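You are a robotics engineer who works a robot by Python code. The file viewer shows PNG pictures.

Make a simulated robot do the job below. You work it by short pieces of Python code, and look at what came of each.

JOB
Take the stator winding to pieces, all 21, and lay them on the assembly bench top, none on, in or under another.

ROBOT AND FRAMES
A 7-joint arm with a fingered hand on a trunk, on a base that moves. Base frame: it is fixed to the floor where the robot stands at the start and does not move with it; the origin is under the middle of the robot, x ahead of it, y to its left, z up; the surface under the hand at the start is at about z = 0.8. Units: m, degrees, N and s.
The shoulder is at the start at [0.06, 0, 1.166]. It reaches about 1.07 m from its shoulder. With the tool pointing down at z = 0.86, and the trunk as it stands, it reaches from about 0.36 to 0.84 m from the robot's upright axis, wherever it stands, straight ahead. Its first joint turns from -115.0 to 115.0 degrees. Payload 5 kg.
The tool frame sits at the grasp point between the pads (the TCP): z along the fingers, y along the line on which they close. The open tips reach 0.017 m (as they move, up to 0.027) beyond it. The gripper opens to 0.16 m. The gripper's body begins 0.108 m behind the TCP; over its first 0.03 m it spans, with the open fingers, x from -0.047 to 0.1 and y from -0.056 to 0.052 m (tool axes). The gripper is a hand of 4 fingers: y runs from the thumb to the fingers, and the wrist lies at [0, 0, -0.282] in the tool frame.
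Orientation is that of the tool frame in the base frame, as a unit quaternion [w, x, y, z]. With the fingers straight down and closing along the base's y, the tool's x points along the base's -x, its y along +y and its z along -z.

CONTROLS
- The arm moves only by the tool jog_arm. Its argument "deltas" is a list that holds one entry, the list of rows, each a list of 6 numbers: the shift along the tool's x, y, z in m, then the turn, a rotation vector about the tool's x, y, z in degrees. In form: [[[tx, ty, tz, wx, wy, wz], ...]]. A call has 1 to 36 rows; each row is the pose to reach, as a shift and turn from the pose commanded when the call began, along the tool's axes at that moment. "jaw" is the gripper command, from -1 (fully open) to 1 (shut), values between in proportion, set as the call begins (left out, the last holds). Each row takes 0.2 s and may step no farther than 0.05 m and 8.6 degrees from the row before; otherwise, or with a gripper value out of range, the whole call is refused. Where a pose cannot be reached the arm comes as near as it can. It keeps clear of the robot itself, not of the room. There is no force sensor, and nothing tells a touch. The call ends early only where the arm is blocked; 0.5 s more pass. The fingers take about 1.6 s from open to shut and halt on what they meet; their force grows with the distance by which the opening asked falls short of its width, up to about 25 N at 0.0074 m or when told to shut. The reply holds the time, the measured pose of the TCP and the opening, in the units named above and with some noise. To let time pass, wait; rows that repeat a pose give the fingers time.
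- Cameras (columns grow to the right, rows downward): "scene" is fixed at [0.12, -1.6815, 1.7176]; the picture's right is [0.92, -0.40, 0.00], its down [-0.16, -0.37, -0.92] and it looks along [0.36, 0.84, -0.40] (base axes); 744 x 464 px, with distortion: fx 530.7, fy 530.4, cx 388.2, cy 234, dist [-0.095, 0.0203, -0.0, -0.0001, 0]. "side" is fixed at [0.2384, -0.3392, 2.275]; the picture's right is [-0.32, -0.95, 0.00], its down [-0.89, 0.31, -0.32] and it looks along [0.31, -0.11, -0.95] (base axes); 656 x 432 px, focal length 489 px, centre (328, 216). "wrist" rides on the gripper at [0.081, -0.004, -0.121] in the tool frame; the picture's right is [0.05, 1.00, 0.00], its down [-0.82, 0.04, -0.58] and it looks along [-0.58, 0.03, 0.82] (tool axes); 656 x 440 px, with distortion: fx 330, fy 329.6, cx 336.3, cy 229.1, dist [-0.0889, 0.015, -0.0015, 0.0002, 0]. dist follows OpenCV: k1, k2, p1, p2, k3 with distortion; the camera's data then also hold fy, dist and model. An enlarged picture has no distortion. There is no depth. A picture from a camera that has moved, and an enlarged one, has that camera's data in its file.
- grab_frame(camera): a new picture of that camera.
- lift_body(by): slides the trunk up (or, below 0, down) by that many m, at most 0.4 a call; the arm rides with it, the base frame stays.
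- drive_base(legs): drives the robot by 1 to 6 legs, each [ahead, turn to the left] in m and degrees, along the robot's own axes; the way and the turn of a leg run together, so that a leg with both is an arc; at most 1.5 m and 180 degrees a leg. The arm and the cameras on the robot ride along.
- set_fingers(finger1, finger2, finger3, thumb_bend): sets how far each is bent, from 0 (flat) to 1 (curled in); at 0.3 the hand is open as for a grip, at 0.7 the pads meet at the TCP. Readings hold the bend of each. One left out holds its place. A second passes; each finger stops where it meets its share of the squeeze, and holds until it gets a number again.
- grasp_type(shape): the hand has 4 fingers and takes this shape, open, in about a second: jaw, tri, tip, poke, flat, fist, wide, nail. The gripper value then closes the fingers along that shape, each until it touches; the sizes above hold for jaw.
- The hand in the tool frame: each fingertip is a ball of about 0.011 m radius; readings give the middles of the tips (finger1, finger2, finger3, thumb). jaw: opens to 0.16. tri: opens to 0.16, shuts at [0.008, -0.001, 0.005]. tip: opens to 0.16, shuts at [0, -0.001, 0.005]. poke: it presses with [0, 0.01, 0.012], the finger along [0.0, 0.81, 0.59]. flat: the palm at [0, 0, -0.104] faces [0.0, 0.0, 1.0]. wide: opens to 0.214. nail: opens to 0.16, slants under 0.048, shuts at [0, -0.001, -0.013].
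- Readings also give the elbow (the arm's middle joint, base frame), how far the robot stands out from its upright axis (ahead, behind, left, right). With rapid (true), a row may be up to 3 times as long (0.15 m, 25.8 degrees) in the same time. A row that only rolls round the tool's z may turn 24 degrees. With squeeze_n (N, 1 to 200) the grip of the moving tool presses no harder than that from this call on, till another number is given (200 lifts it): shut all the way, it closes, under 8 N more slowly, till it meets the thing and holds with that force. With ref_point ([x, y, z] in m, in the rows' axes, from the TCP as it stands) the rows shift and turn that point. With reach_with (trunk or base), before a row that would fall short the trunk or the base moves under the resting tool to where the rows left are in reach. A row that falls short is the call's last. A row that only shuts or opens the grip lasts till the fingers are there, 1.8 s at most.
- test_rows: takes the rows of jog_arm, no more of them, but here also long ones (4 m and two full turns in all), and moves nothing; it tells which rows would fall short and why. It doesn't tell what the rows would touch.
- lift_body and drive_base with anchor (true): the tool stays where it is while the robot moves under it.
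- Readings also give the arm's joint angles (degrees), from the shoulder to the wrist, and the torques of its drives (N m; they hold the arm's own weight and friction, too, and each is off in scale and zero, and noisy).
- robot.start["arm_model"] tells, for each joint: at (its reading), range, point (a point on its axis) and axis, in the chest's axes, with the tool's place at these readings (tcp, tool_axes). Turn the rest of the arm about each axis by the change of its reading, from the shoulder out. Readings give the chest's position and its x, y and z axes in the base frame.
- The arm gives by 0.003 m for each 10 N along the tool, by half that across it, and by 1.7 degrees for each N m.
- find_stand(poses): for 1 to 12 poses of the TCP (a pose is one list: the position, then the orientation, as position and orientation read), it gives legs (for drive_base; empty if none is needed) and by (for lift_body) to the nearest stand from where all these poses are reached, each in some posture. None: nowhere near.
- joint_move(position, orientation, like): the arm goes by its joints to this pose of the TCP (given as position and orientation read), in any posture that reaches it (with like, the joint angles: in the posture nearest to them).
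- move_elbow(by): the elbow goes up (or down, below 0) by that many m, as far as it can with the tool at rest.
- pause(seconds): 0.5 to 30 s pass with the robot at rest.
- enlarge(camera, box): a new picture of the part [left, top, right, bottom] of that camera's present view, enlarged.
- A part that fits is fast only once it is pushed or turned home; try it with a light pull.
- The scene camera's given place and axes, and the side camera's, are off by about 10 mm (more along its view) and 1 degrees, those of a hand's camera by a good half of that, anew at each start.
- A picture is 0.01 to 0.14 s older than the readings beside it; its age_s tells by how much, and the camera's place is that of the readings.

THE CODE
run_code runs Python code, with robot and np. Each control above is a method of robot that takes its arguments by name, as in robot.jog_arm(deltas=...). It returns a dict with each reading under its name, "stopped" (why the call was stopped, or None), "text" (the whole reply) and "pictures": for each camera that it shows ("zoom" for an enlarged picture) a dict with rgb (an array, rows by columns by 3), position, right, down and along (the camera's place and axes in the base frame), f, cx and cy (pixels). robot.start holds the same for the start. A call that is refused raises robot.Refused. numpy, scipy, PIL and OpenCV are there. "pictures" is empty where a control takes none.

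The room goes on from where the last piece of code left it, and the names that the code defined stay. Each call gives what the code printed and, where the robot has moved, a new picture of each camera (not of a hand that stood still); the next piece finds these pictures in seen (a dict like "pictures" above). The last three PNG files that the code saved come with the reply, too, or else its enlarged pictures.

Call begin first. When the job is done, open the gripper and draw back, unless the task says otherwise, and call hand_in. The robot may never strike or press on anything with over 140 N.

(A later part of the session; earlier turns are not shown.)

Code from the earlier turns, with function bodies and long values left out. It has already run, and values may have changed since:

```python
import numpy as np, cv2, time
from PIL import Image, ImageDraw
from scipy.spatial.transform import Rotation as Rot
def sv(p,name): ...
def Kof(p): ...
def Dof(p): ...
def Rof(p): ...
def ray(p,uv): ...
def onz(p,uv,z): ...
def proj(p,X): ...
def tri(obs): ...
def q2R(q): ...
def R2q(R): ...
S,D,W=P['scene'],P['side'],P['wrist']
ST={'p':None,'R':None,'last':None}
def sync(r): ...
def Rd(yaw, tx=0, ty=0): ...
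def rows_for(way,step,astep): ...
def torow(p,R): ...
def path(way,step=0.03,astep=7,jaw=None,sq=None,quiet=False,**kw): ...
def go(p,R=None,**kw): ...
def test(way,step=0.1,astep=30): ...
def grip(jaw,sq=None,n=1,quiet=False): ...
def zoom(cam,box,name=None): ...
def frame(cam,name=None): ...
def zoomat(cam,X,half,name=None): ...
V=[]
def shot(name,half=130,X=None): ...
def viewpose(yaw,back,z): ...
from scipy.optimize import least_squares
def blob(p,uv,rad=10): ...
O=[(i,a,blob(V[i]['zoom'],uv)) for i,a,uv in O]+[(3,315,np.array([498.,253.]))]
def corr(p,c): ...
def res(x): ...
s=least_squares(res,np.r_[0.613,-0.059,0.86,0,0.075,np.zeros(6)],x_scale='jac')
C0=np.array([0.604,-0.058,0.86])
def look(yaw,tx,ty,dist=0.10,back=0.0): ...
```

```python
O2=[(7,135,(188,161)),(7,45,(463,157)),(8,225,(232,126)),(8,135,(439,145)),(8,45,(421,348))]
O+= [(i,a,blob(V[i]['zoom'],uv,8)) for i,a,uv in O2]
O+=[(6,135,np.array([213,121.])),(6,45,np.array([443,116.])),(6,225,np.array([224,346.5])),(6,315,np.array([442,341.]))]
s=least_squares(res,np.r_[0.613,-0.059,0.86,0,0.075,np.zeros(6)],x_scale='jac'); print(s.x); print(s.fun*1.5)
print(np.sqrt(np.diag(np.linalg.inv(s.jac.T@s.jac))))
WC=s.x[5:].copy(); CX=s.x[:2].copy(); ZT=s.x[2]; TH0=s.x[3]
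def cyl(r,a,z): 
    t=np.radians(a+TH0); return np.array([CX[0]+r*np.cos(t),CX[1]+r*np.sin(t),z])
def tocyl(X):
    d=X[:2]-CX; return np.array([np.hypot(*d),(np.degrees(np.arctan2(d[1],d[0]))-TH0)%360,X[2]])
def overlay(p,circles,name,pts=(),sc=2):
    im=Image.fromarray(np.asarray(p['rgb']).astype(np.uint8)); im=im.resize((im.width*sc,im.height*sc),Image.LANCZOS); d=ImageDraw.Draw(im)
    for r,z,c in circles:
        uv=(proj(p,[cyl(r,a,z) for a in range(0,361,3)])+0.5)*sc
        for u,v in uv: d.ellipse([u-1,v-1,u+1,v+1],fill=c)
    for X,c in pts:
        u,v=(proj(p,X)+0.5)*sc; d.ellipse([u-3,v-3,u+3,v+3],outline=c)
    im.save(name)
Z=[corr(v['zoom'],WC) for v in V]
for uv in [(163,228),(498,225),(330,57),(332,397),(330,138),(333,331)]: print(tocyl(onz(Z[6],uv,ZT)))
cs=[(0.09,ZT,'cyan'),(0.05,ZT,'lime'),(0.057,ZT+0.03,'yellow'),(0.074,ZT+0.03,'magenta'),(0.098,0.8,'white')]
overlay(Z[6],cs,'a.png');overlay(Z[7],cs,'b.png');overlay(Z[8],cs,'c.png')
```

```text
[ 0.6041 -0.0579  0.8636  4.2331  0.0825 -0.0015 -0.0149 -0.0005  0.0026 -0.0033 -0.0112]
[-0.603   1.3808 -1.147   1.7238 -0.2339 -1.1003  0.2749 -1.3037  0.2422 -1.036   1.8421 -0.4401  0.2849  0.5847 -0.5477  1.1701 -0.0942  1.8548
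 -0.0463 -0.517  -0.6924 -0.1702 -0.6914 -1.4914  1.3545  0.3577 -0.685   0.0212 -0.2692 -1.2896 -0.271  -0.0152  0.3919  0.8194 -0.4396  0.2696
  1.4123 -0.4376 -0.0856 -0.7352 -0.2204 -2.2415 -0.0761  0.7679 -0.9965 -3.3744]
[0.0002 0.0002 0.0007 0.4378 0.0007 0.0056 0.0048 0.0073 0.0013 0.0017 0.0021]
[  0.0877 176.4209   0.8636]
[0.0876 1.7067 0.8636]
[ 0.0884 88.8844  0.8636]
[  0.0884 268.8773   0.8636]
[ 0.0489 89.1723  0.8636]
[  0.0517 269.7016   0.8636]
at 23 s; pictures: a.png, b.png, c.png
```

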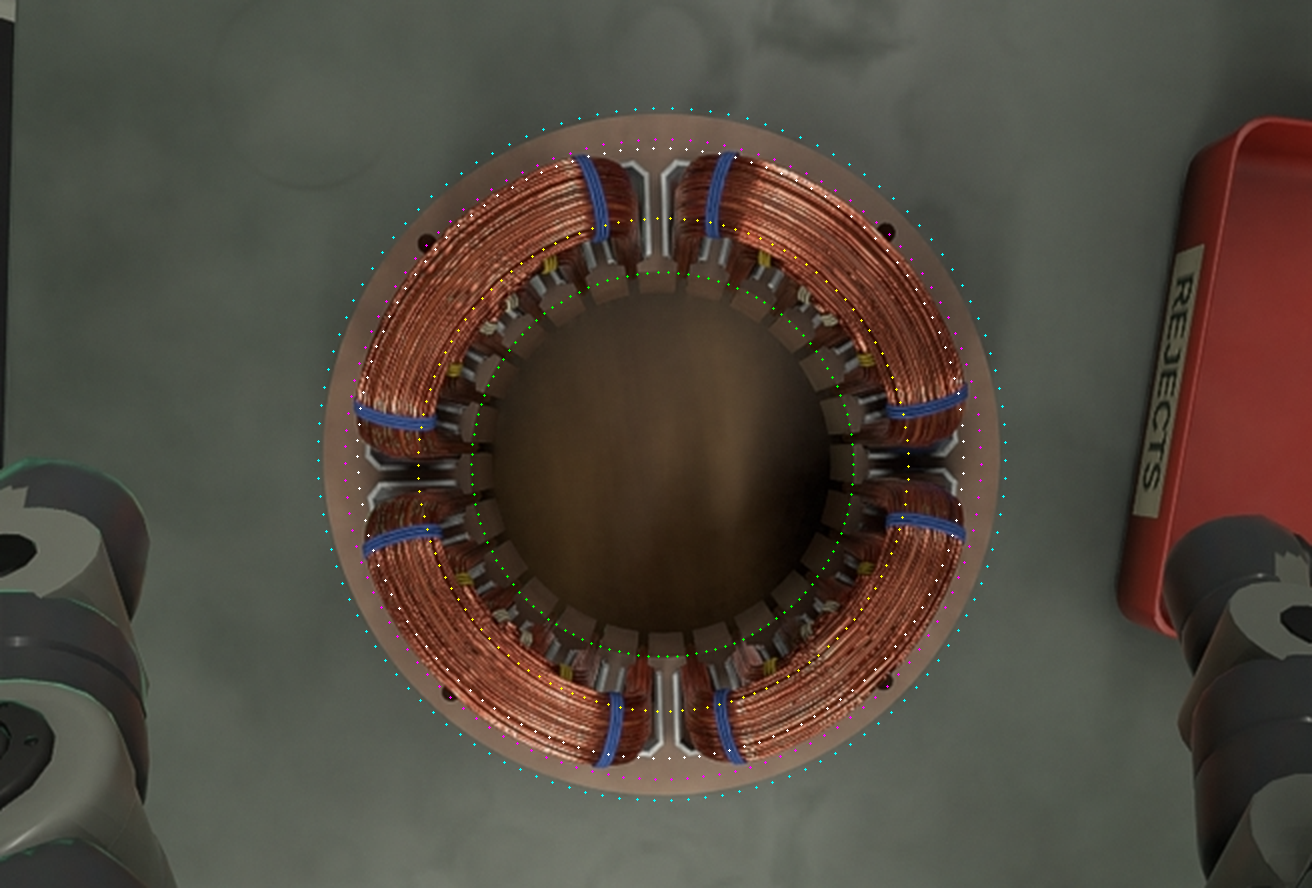

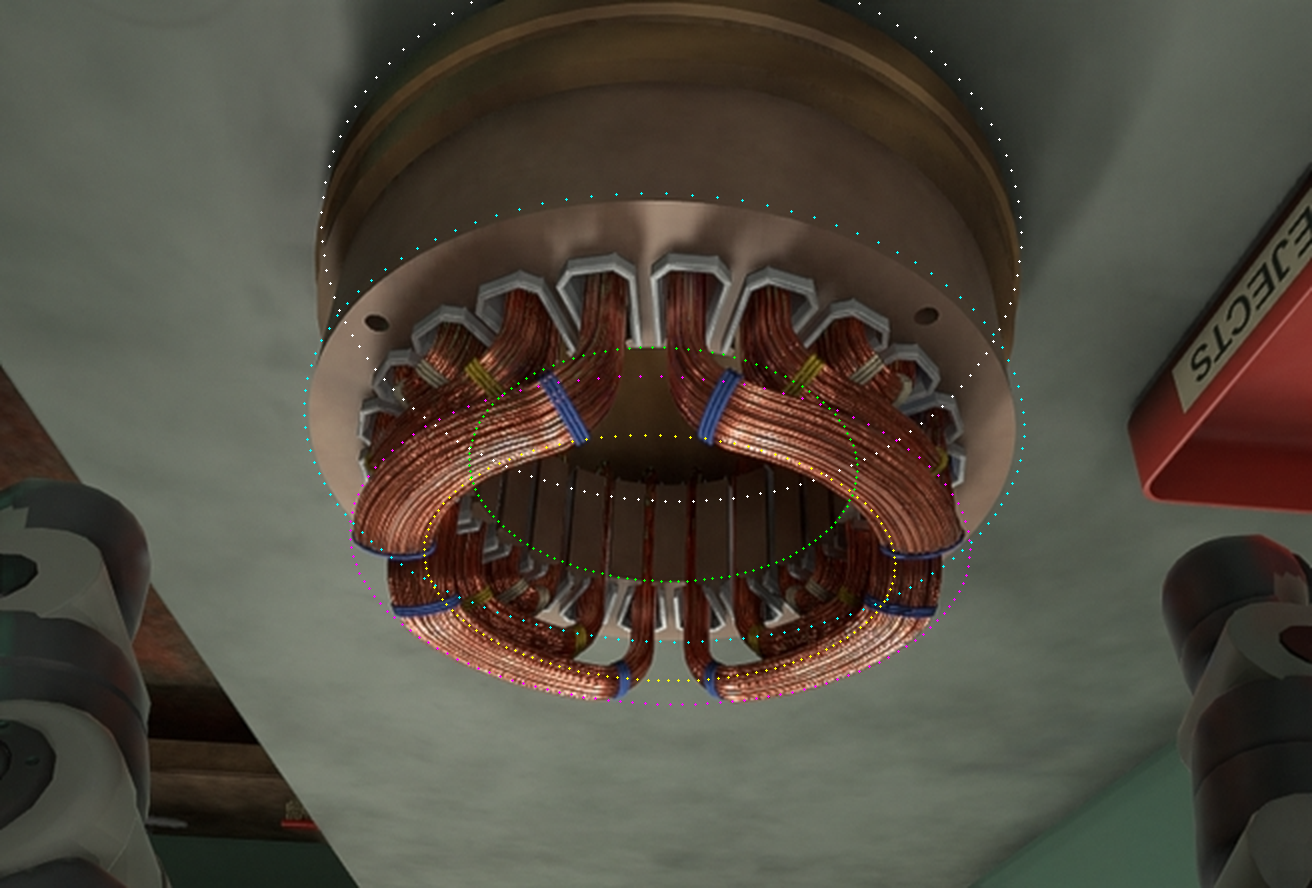

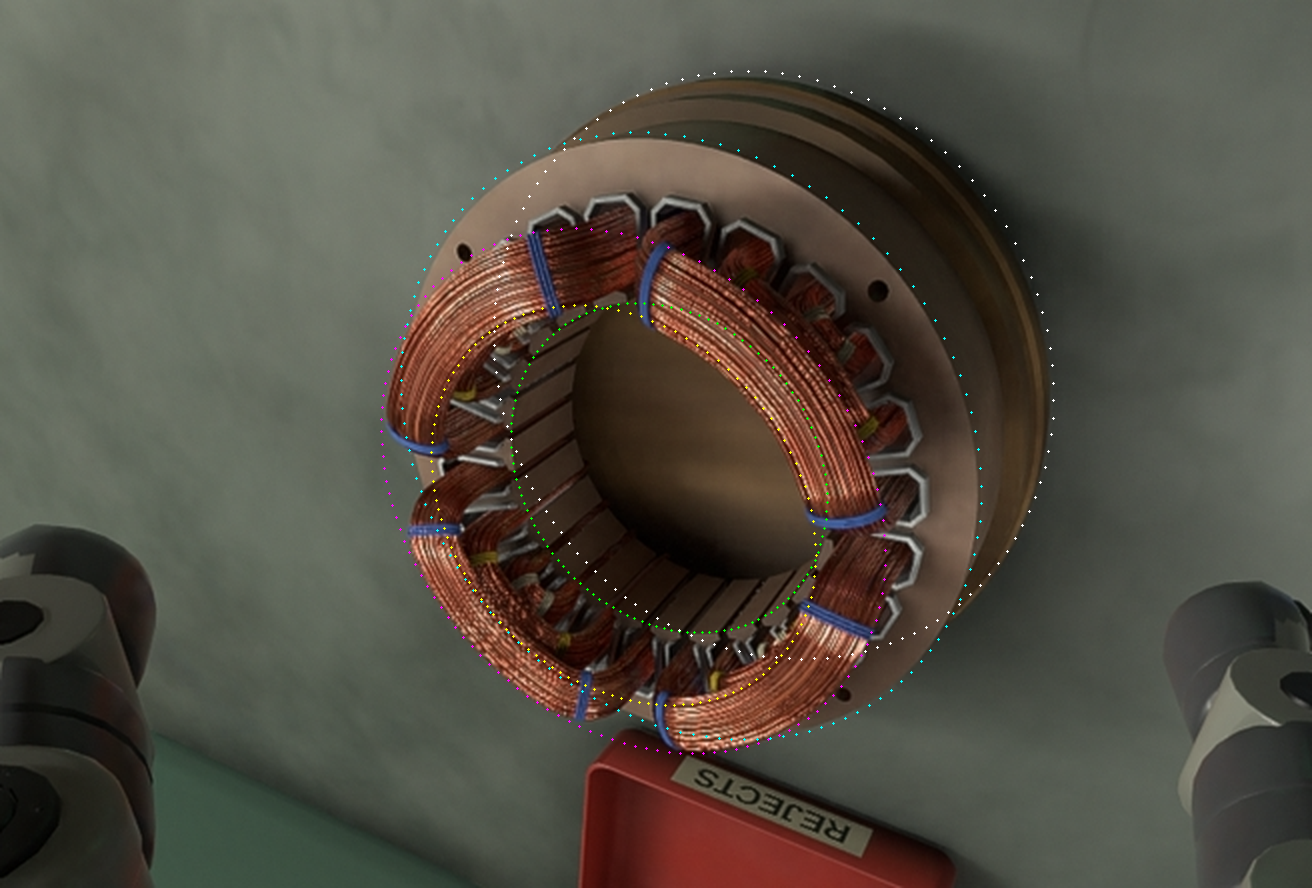

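```python
go([0.55,-0.25,0.98],Rd(-110))
ims=[]
for shape in ['nail','tip']:
    robot.grasp_type(shape=shape)
    for j in [0.4,0.6,0.75,1.0]:
        r=grip(j,sq=10)
        z=zoomat('scene',ST['p']+[0,0,0.04],55); w=zoom('wrist',[186,130,486,330])
        ims.append(np.vstack([cv2.resize(np.asarray(z['rgb'])[:,140:604],(400,400)),cv2.resize(np.asarray(w['rgb']),(400,267))]))
sv(np.hstack(ims[:4]),'a.png'); sv(np.hstack(ims[4:]),'b.png')
```

```text
at [ 0.5515 -0.249   0.9796] err mm [ 1.5  1.  -0.4] 0.16 deg w 0.1599 j [4.8, 32.2, -28.5, 100.6, 2.4, 60.7, -37.5]
grip w 0.0485 bend [0.02, 0.62, 0.02, 0.45] tips [[0.03, 0.1245, -0.0148], [-0.0002, 0.0337, -0.012], [-0.0301, 0.1244, -0.0141], [0.0, -0.0374, -0.0128]] pos [0.5511, -0.2493, 0.9788] None
grip w 0.0321 bend [0.03, 0.67, 0.03, 0.52] tips [[0.03, 0.1234, -0.0129], [0.0007, 0.026, -0.0116], [-0.0298, 0.1234, -0.013], [-0.0002, -0.0296, -0.0142]] pos [0.5511, -0.2493, 0.9788] None
grip w 0.0183 bend [0.04, 0.72, 0.04, 0.56] tips [[0.0306, 0.1198, -0.0108], [0.0, 0.018, -0.0124], [-0.0302, 0.1207, -0.0116], [0.0007, -0.0217, -0.0145]] pos [0.5511, -0.2493, 0.9788] None
grip w 0.0 bend [0.04, 0.75, 0.04, 0.85] tips [[0.0304, 0.1216, -0.0122], [-0.0006, 0.0078, -0.0119], [-0.0299, 0.1214, -0.0123], [-0.0003, -0.0121, -0.0146]] pos [0.5511, -0.2493, 0.9788] None
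grip w 0.0485 bend [0.03, 0.59, 0.03, 0.57] tips [[0.0301, 0.1219, -0.0123], [-0.0003, 0.0321, 0.0064], [-0.0295, 0.1219, -0.0119], [0.0001, -0.0379, 0.0038]] pos [0.5511, -0.2493, 0.9788] None
grip w 0.0309 bend [0.02, 0.64, 0.02, 0.62] tips [[0.0294, 0.1235, -0.0138], [-0.0013, 0.0239, 0.0056], [-0.0307, 0.1229, -0.0132], [-0.0001, -0.0271, 0.0038]] pos [0.5511, -0.2493, 0.9788] None
grip w 0.0191 bend [0.03, 0.66, 0.03, 0.65] tips [[0.03, 0.1217, -0.0129], [-0.001, 0.0193, 0.0059], [-0.0303, 0.1215, -0.0127], [0.0002, -0.0224, 0.0037]] pos [0.5511, -0.2493, 0.9788] None
grip w 0.0 bend [0.04, 0.71, 0.04, 0.7] tips [[0.0298, 0.1212, -0.0113], [0.0006, 0.0071, 0.0063], [-0.0293, 0.121, -0.0111], [0.001, -0.0116, 0.0036]] pos [0.5511, -0.2493, 0.9788] None
at 42 s; pictures: scene, wrist, side, a.png, b.png
```

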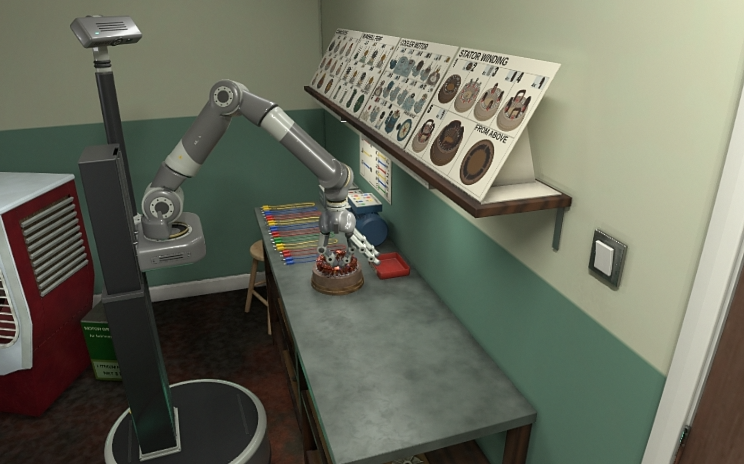

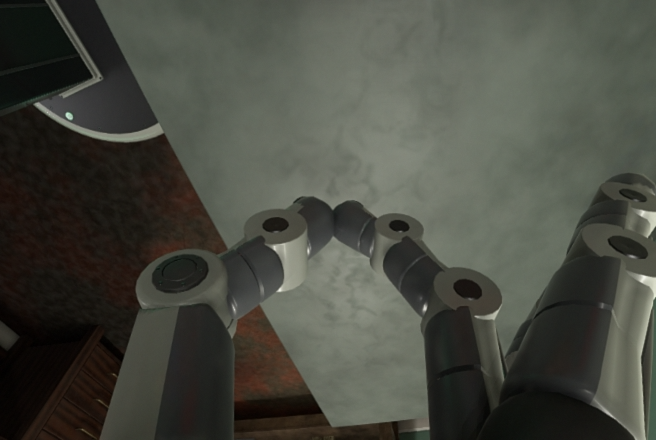

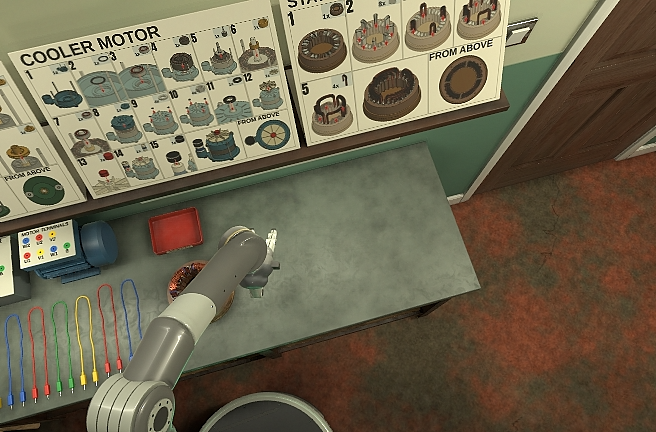

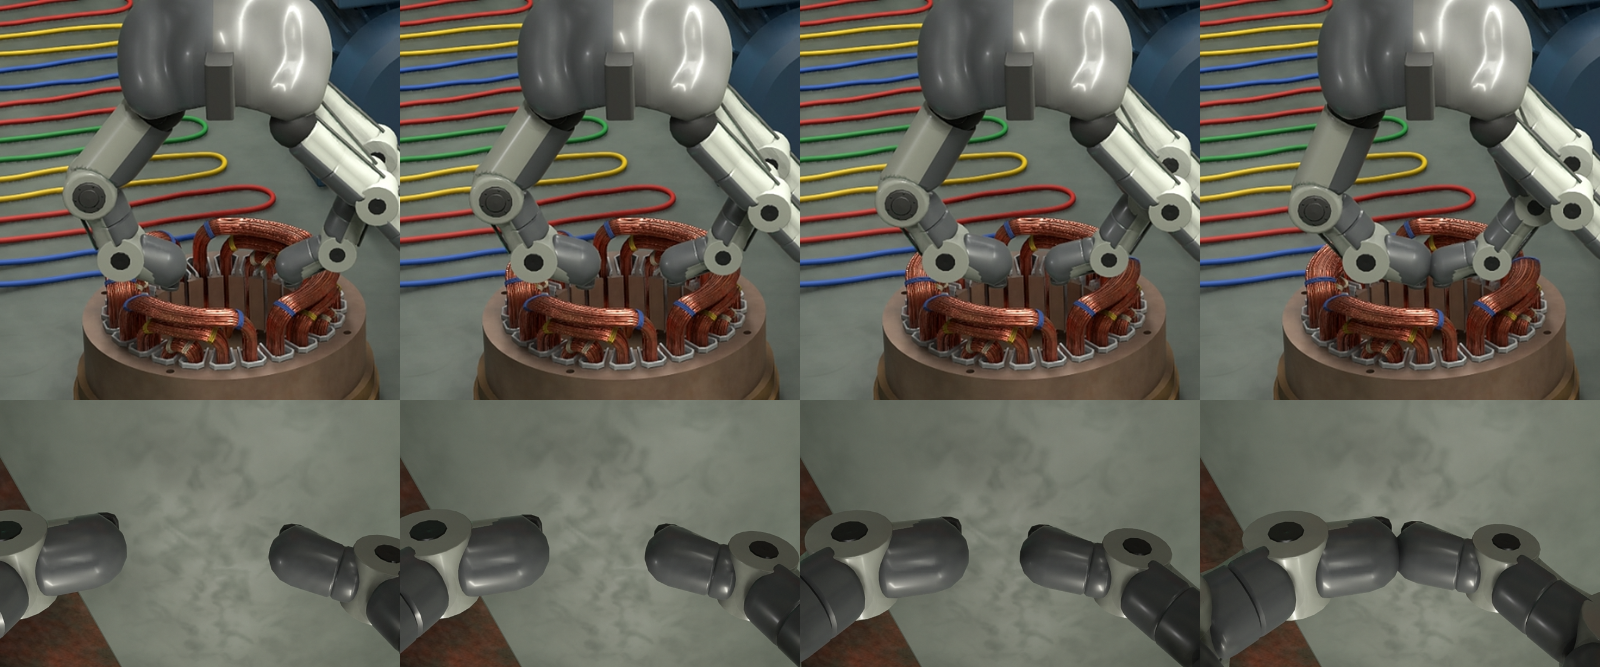

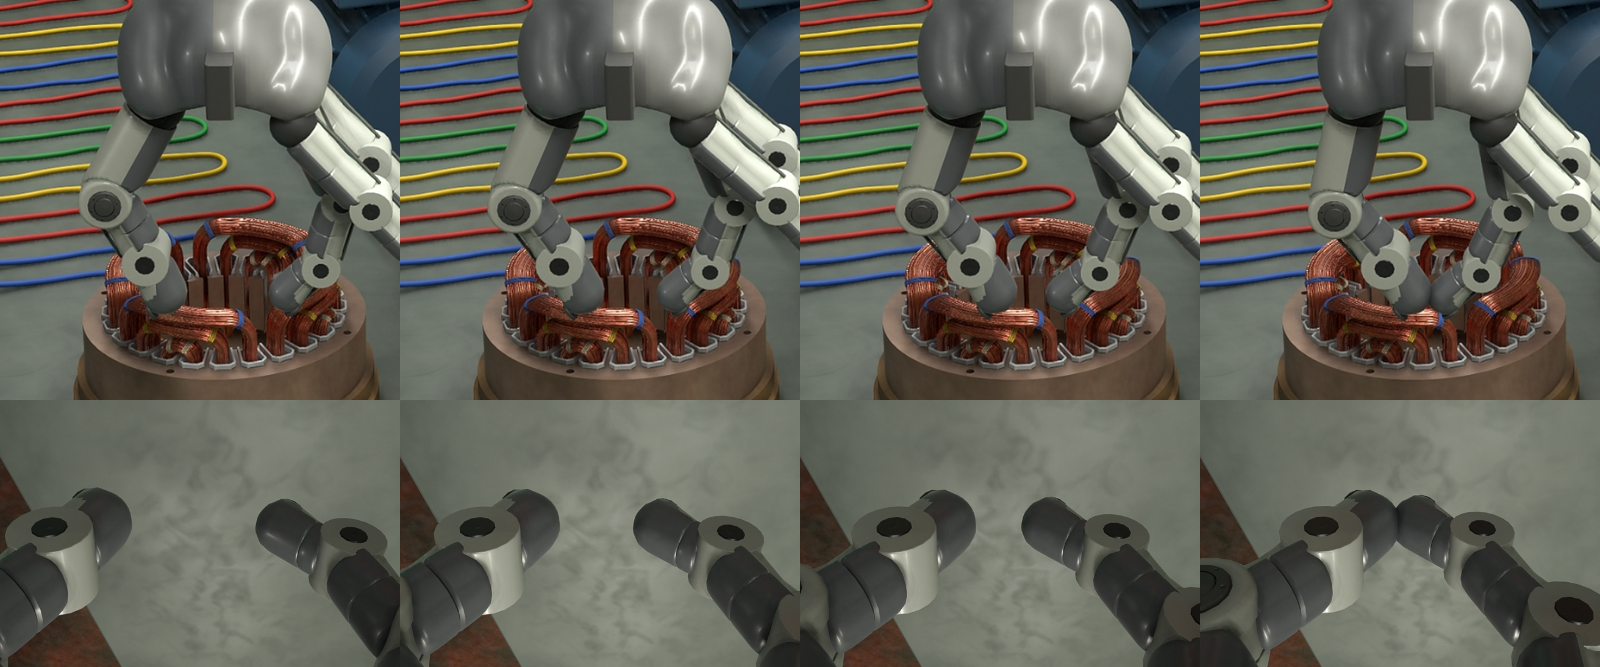

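```python
print('tie outer',*[tocyl(x[0]) for x in [tri([(Z[6],(363,77)),(Z[7],(366,187)),(Z[2],(345,91))]),tri([(Z[6],(293,78)),(Z[7],(273,189)),(Z[2],(252,94))])]])
print('tie inner',*[tocyl(x[0]) for x in [tri([(Z[6],(356,118)),(Z[7],(353,220)),(Z[2],(335,143))]),tri([(Z[6],(301,120)),(Z[7],(291,221)),(Z[2],(268,147))])]])
print('motor',onz(D,(118,240),0.87),onz(D,(100,268),0.87),onz(D,(75,278),0.81))
def gpose(a,r,z,flip=False,tx=0,ty=0):
    # pinch along the radius at angle a, thumb inside (or outside with flip)
    yaw=a+TH0-90+(180 if flip else 0)
    yaw=(yaw+280)%360-280
    R=Rd(yaw,tx,ty); return cyl(r,a,z)-R@np.array([0,-0.001,0.005]),R
grip(0.5,sq=15)
p,R=gpose(315,0.0625,0.8925)
path([(p+[0,0,0.06],R),(p+[0,0,0.02],R,0.01)])
zoom('wrist',[186,110,486,310],'a.png')
go(p,R,step=0.005)
zoom('wrist',[186,110,486,310],'b.png'); zoomat('scene',p,50,'c.png');
```

```text
tie outer [ 0.0729 76.911   0.8908] [  0.0732 103.268    0.8917]
tie inner [ 0.0545 76.9563  0.8919] [  0.0542 103.8099   0.8921]
motor [0.8263 0.1224 0.87  ] [0.7589 0.1888 0.87  ] [0.7749 0.2888 0.81  ]
grip w 0.0401 bend [0.02, 0.6, 0.02, 0.6] tips [[0.0308, 0.1244, -0.0153], [-0.0005, 0.0307, 0.0055], [-0.03, 0.1236, -0.0152], [-0.0001, -0.0323, 0.0043]] pos [0.5511, -0.2493, 0.9788] None
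at [ 0.6498 -0.0984  0.9172] err mm [-2.4  0.9 -0.3] 0.30 deg w 0.0399 j [-11.7, 44.6, -30.0, 91.8, 11.0, 59.8, -4.0]
at [ 0.6515 -0.0996  0.8979] err mm [-0.7 -0.3  0.4] 0.28 deg w 0.0399 j [-11.0, 46.4, -29.2, 91.6, 12.4, 57.9, -4.0]
at 47 s; pictures: scene, wrist, side, a.png, b.png, c.png
```

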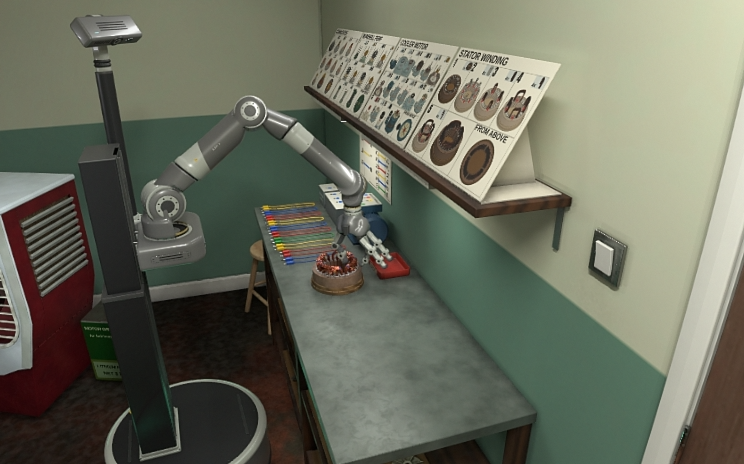

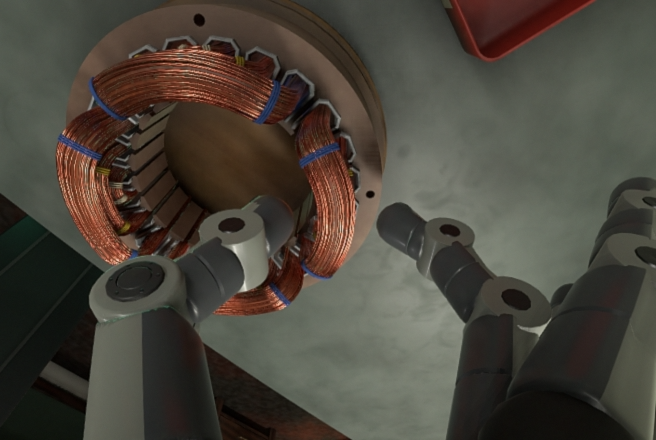

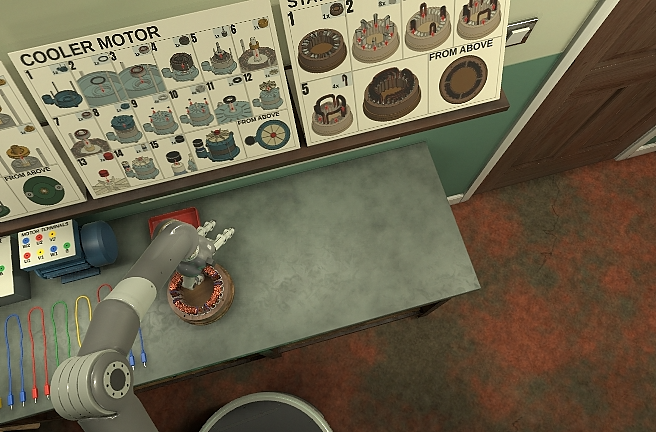

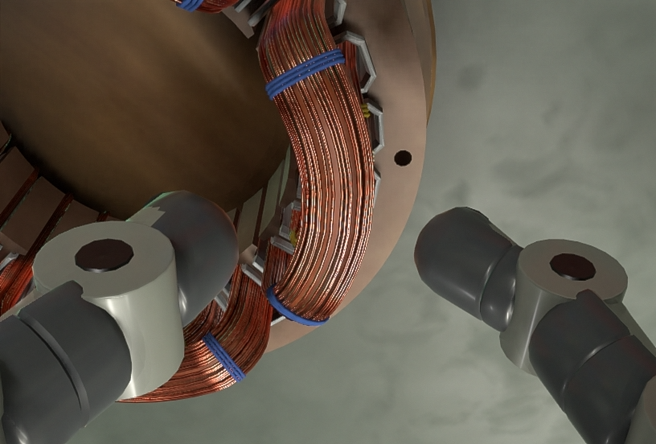

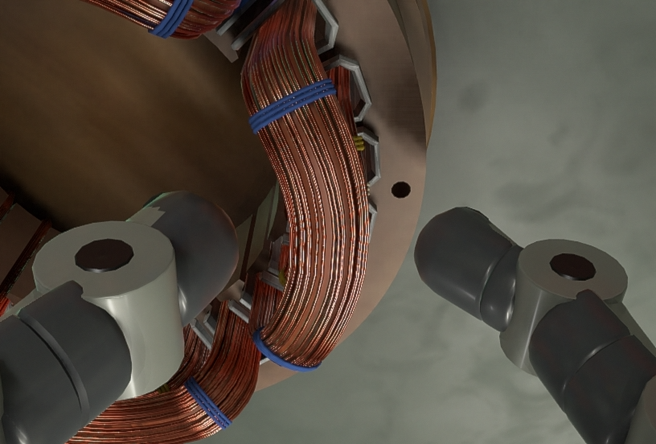

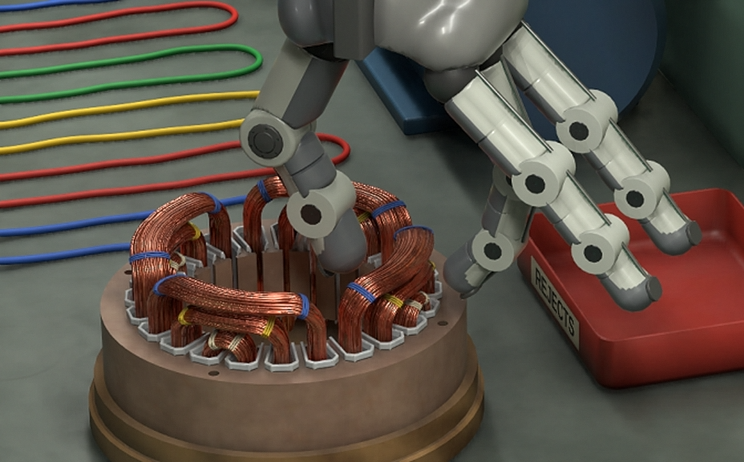

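```python
p,R=gpose(315,0.063,0.891)
go(p,R,step=0.005)
grip(1,sq=12)
zoom('wrist',[186,110,486,310],'a.png')
r=go(p+[0,0,0.025],R,step=0.004); print(r['joint torques'],r['fingertips'])
zoom('wrist',[186,110,486,310],'b.png'); zoomat('scene',p,50,'c.png');
```

```text
at [ 0.6513 -0.1     0.8961] err mm [-1.2 -0.3  0.1] 0.28 deg w 0.0399 j [-11.0, 46.5, -29.1, 91.6, 12.5, 57.7, -3.9]
grip w 0.016 bend [0.12, 0.68, 0.12, 0.65] tips [[0.0303, 0.1114, -0.0042], [0.0011, 0.0157, 0.0055], [-0.03, 0.1125, -0.0047], [0.0002, -0.0216, 0.0048]] pos [0.6514, -0.1, 0.896] None
at [ 0.6536 -0.0998  0.92  ] err mm [ 1.1 -0.1 -1. ] 0.19 deg w 0.0149 j [-11.5, 44.5, -30.0, 91.2, 10.5, 60.4, -3.9]
[0.54, -32.28, -4.52, -7.73, -0.18, -0.01, -0.15] [[0.0305, 0.0944, 0.0038], [-0.0002, 0.0151, 0.0055], [-0.0297, 0.0946, 0.0043], [0.0002, -0.0216, 0.0048]]
at 51 s; pictures: scene, wrist, side, a.png, b.png, c.png
```

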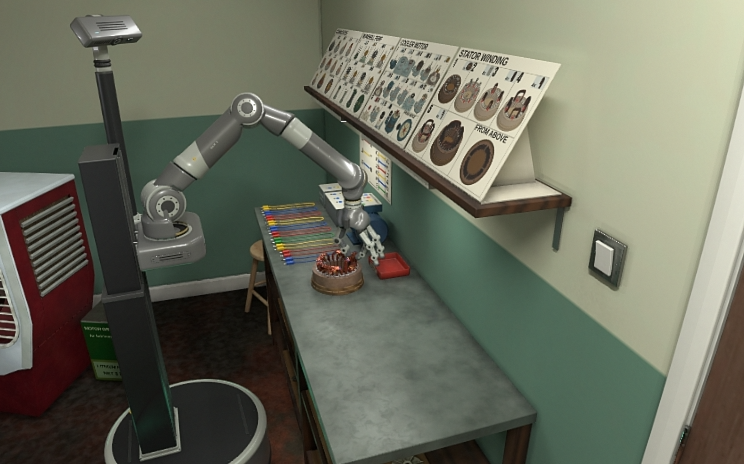

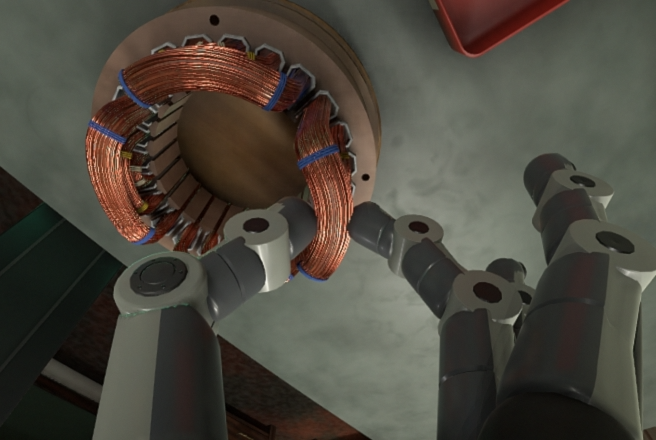

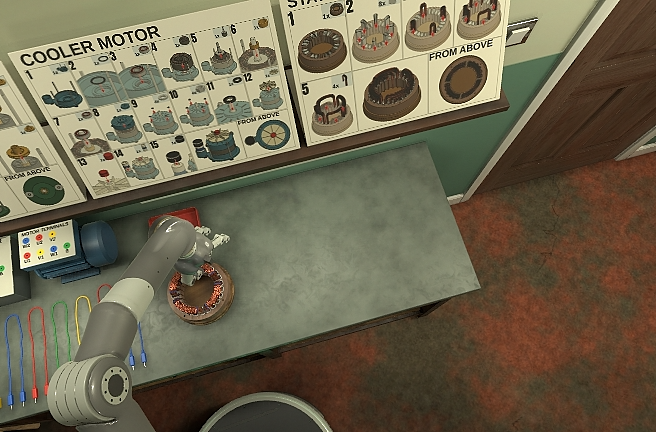

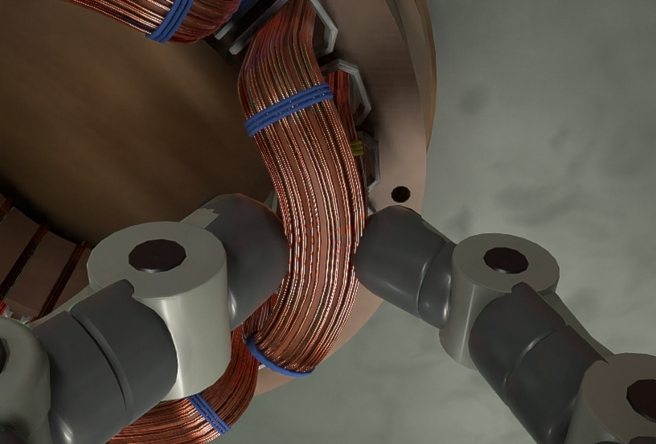

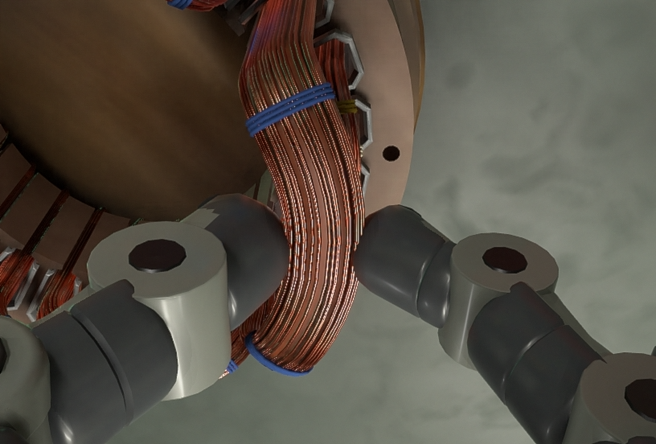

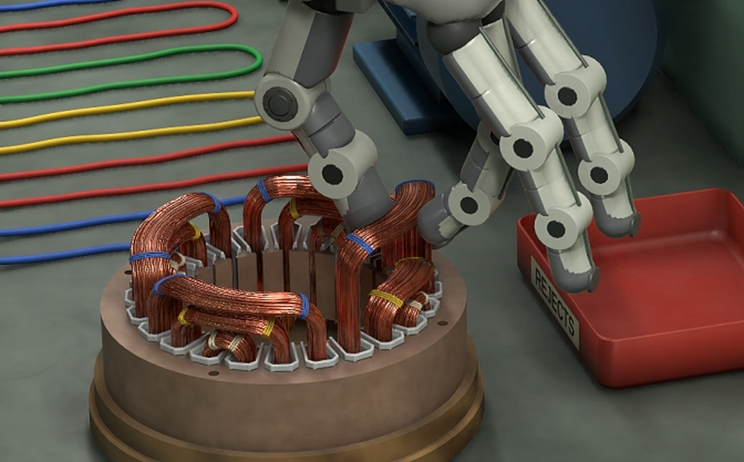

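```python
r=go(p+[0,0,0.055],R,step=0.005); print(r['fingertips'])
zoomat('scene',p,50,'a.png');
r=go(p+[-0.0,0,0.062],R,step=0.005)
zoomat('scene',p,50,'b.png'); zoom('wrist',[186,60,486,260],'c.png');
```

```text
at [ 0.653  -0.1001  0.9493] err mm [ 0.5 -0.4 -1.7] 0.19 deg w 0.0149 j [-12.0, 41.9, -30.9, 90.8, 7.9, 63.7, -4.0]
[[0.0305, 0.0944, 0.0038], [-0.0002, 0.0151, 0.0055], [-0.0297, 0.0946, 0.0043], [0.0002, -0.0216, 0.0048]]
at [ 0.6512 -0.0998  0.9584] err mm [-1.3 -0.1  0.4] 0.19 deg w 0.0149 j [-12.3, 41.3, -31.1, 90.7, 7.2, 64.6, -3.9]
at 53 s; pictures: scene, wrist, side, a.png, b.png, c.png
```

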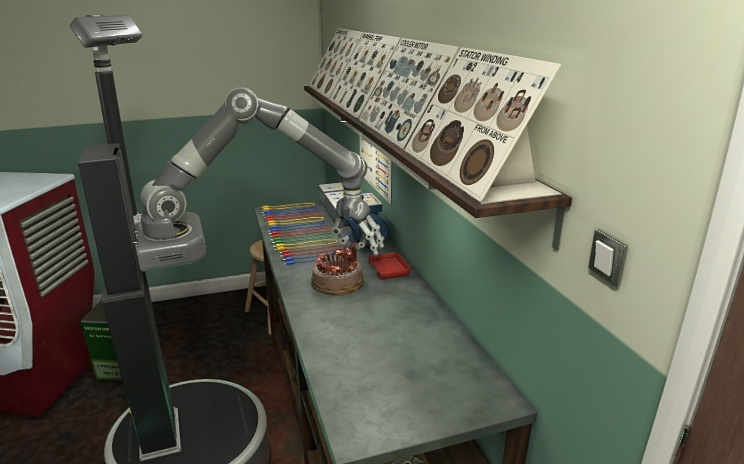

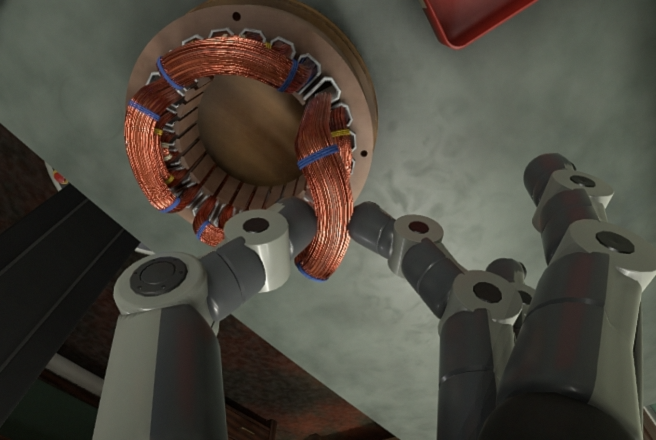

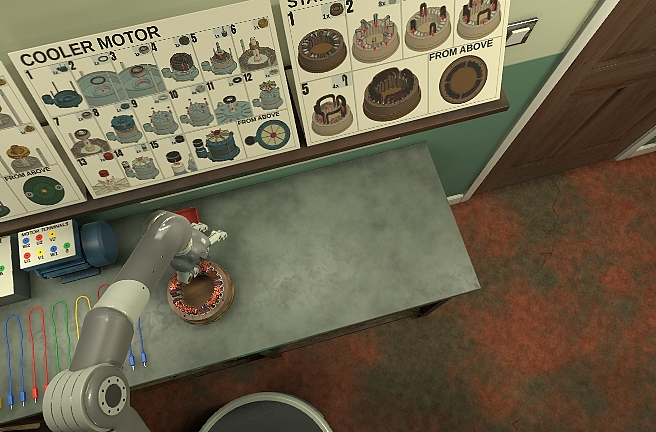

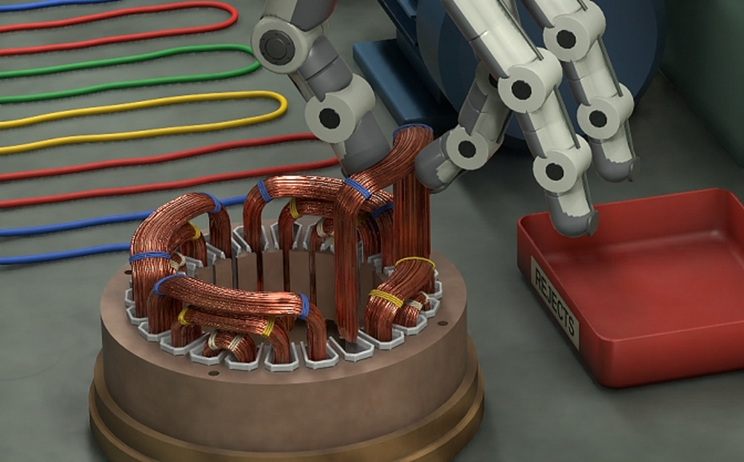

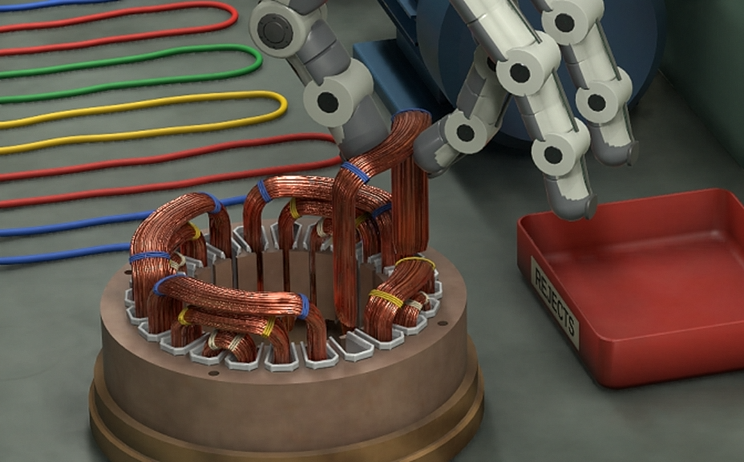

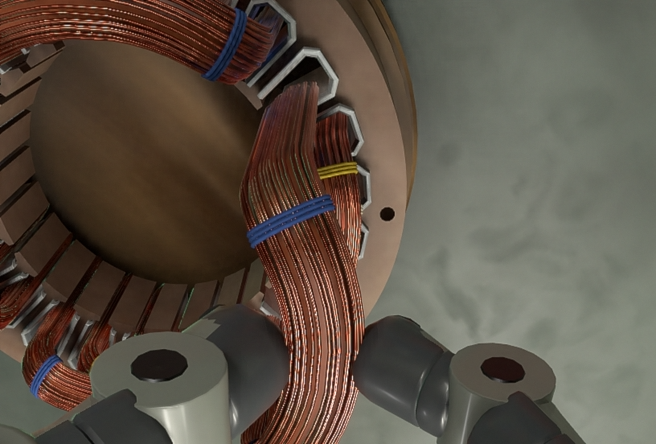

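```python
a=zoom('scene',[290,70,590,260],'a.png'); b=zoom('side',[100,80,520,280],'b.png')
for uv in [(509,101),(300,150),(100,203),(0,228)]: print(uv,onz(D,uv,1.368))
```

```text
(509, 101) [ 0.6524 -0.8898  1.368 ]
(300, 150) [ 0.687  -0.4324  1.368 ]
(100, 203) [ 0.705  -0.0222  1.368 ]
(0, 228) [0.7166 0.1712 1.368 ]
at 53 s; pictures: a.png, b.png
```

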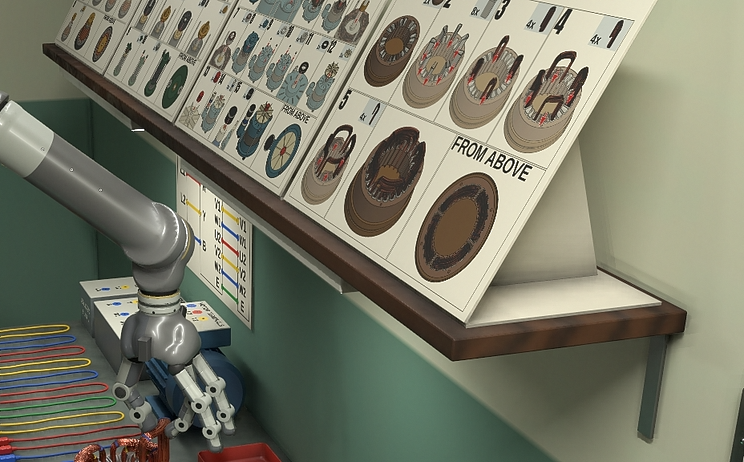

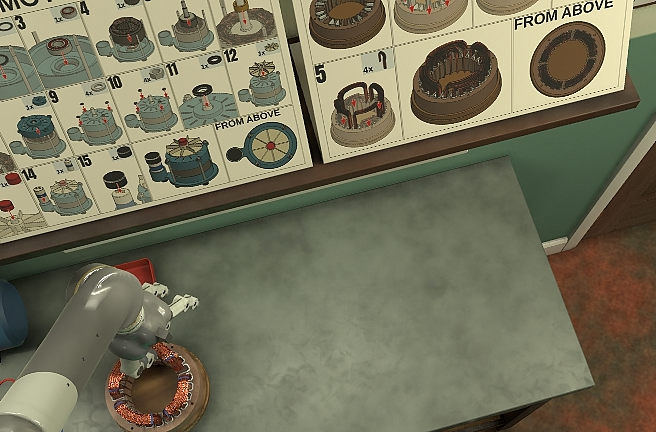

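```python
print('lamp',tri([(a,(343,292)),(b,(468,151))]), 'shelf under',tri([(a,(453,360)),(b,(639,106))]))
path([(p+[0,0,0.088],R,0.01),([0.60,-0.20,0.984],R,0.02),([0.56,-0.36,0.95],Rd(-113),0.02)],astep=5)
za=zoomat('scene',ST['p']+[0,0,-0.03],50,'a.png'); zb=zoom('wrist',[186,60,486,260],'b.png');
print(ST['last']['fingertips'])
```

```text
lamp (array([ 0.6667, -0.6516,  1.3211]), [0.4, 0.3]) shelf under (array([ 0.6413, -0.8935,  1.3448]), [2.7, 1.6])
at [ 0.5612 -0.3607  0.9509] err mm [ 1.2 -0.7  0.9] 0.26 deg w 0.0148 j [17.2, 42.9, -27.0, 87.0, 4.4, 64.7, -45.3]
[[0.0305, 0.0944, 0.0038], [-0.0002, 0.0151, 0.0055], [-0.0297, 0.0946, 0.0043], [0.0002, -0.0216, 0.0048]]
at 57 s; pictures: scene, wrist, side, a.png, b.png
```

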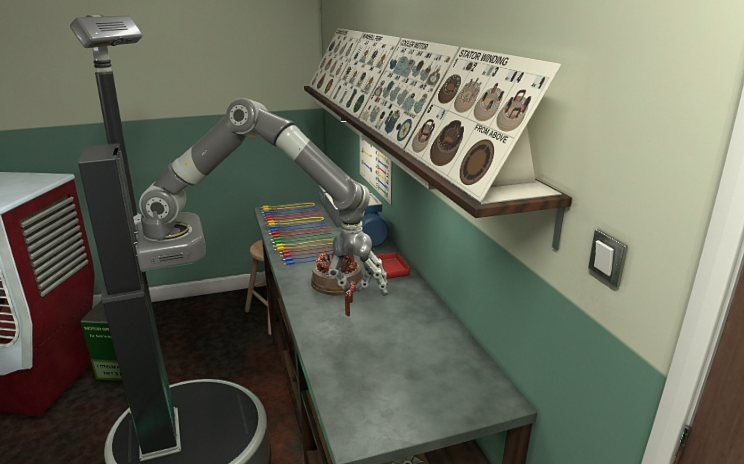

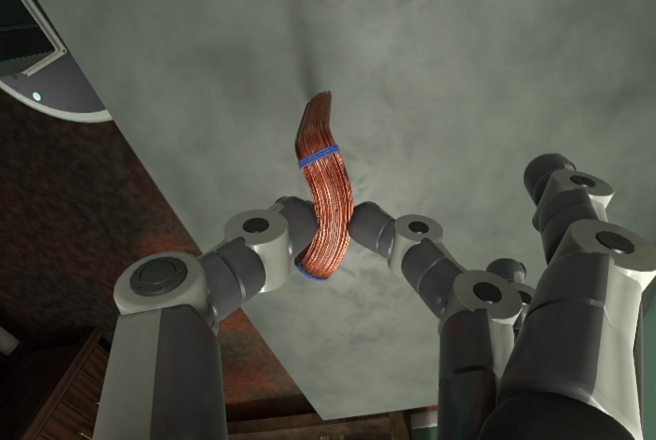

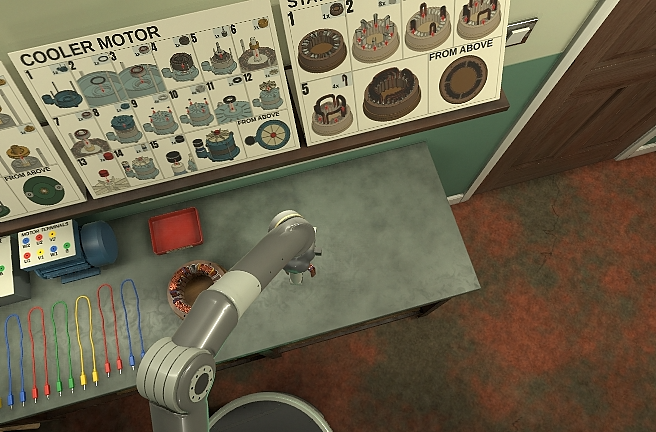

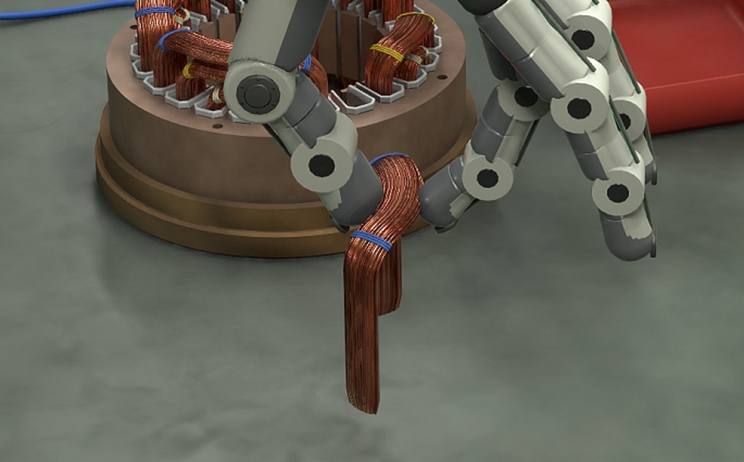

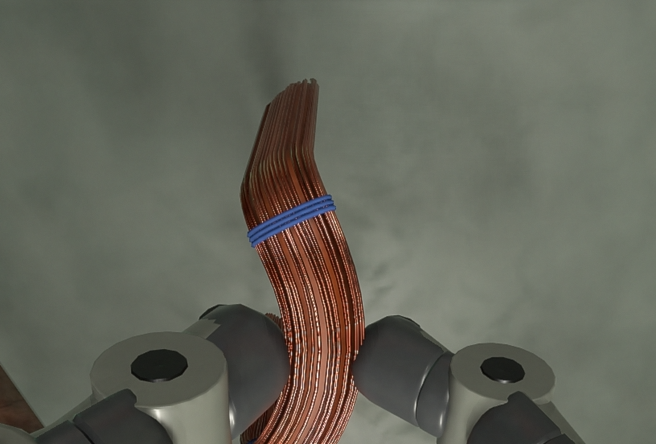

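```python
def totool(X): return ST['R'].T@(np.array(X)-ST['p'])
def ontoolx(p,uv,x):
    d=ST['R'].T@ray(p,uv)[0]; o=totool(p['position']); return o+d*(x-o[0])/d[0]
zb_=corr(zb,WC)
print('leg outer end',ontoolx(zb_,(317,80),0.0725*np.sin(np.radians(37.5))),'leg inner',ontoolx(zb_,(268,102),0.054*np.sin(np.radians(37.5))))
print('tie',ontoolx(zb_,(333,203),0.073*np.sin(np.radians(31.5))),ontoolx(zb_,(250,238),0.0543*np.sin(np.radians(31.5))))
# bench height from features seen in several wrist views
F=[corr(v['full'],WC) for v in V]
W0=corr(W,WC)
print('blue plug tip',tri([(W0,(364.5,14)),(F[0],(589,8)),(F[5],(303,312))]))
print('blue plug2 tip',tri([(W0,(395,18)),(F[0],(624,14)),(F[5],(285,322))]))
for uv in [(329,-1)]: pass
overlay(Z[8],[(0.088,ZT,'cyan'),(0.1,0.81,'yellow'),(0.1,0.80,'white'),(0.088,0.826,'lime')],'a.png')
overlay(Z[4],[(0.088,ZT,'cyan'),(0.1,0.81,'yellow'),(0.1,0.80,'white'),(0.088,0.826,'lime')],'b.png')
overlay(za,[(0.088,ZT,'cyan'),(0.1,0.81,'yellow'),(0.1,0.80,'white'),(0.088,0.826,'lime')],'c.png')
```

```text
leg outer end [ 0.0441 -0.0058  0.0813] leg inner [ 0.0329 -0.0213  0.0989]
tie [ 0.0381 -0.0004  0.0047] [ 0.0284 -0.0176  0.0075]
blue plug tip (array([0.4494, 0.1522, 0.8054]), [2.1, 2.7, 2.5])
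blue plug2 tip (array([0.4508, 0.1866, 0.8045]), [1.8, 3.5, 2.1])
at 57 s; pictures: a.png, b.png, c.png
```

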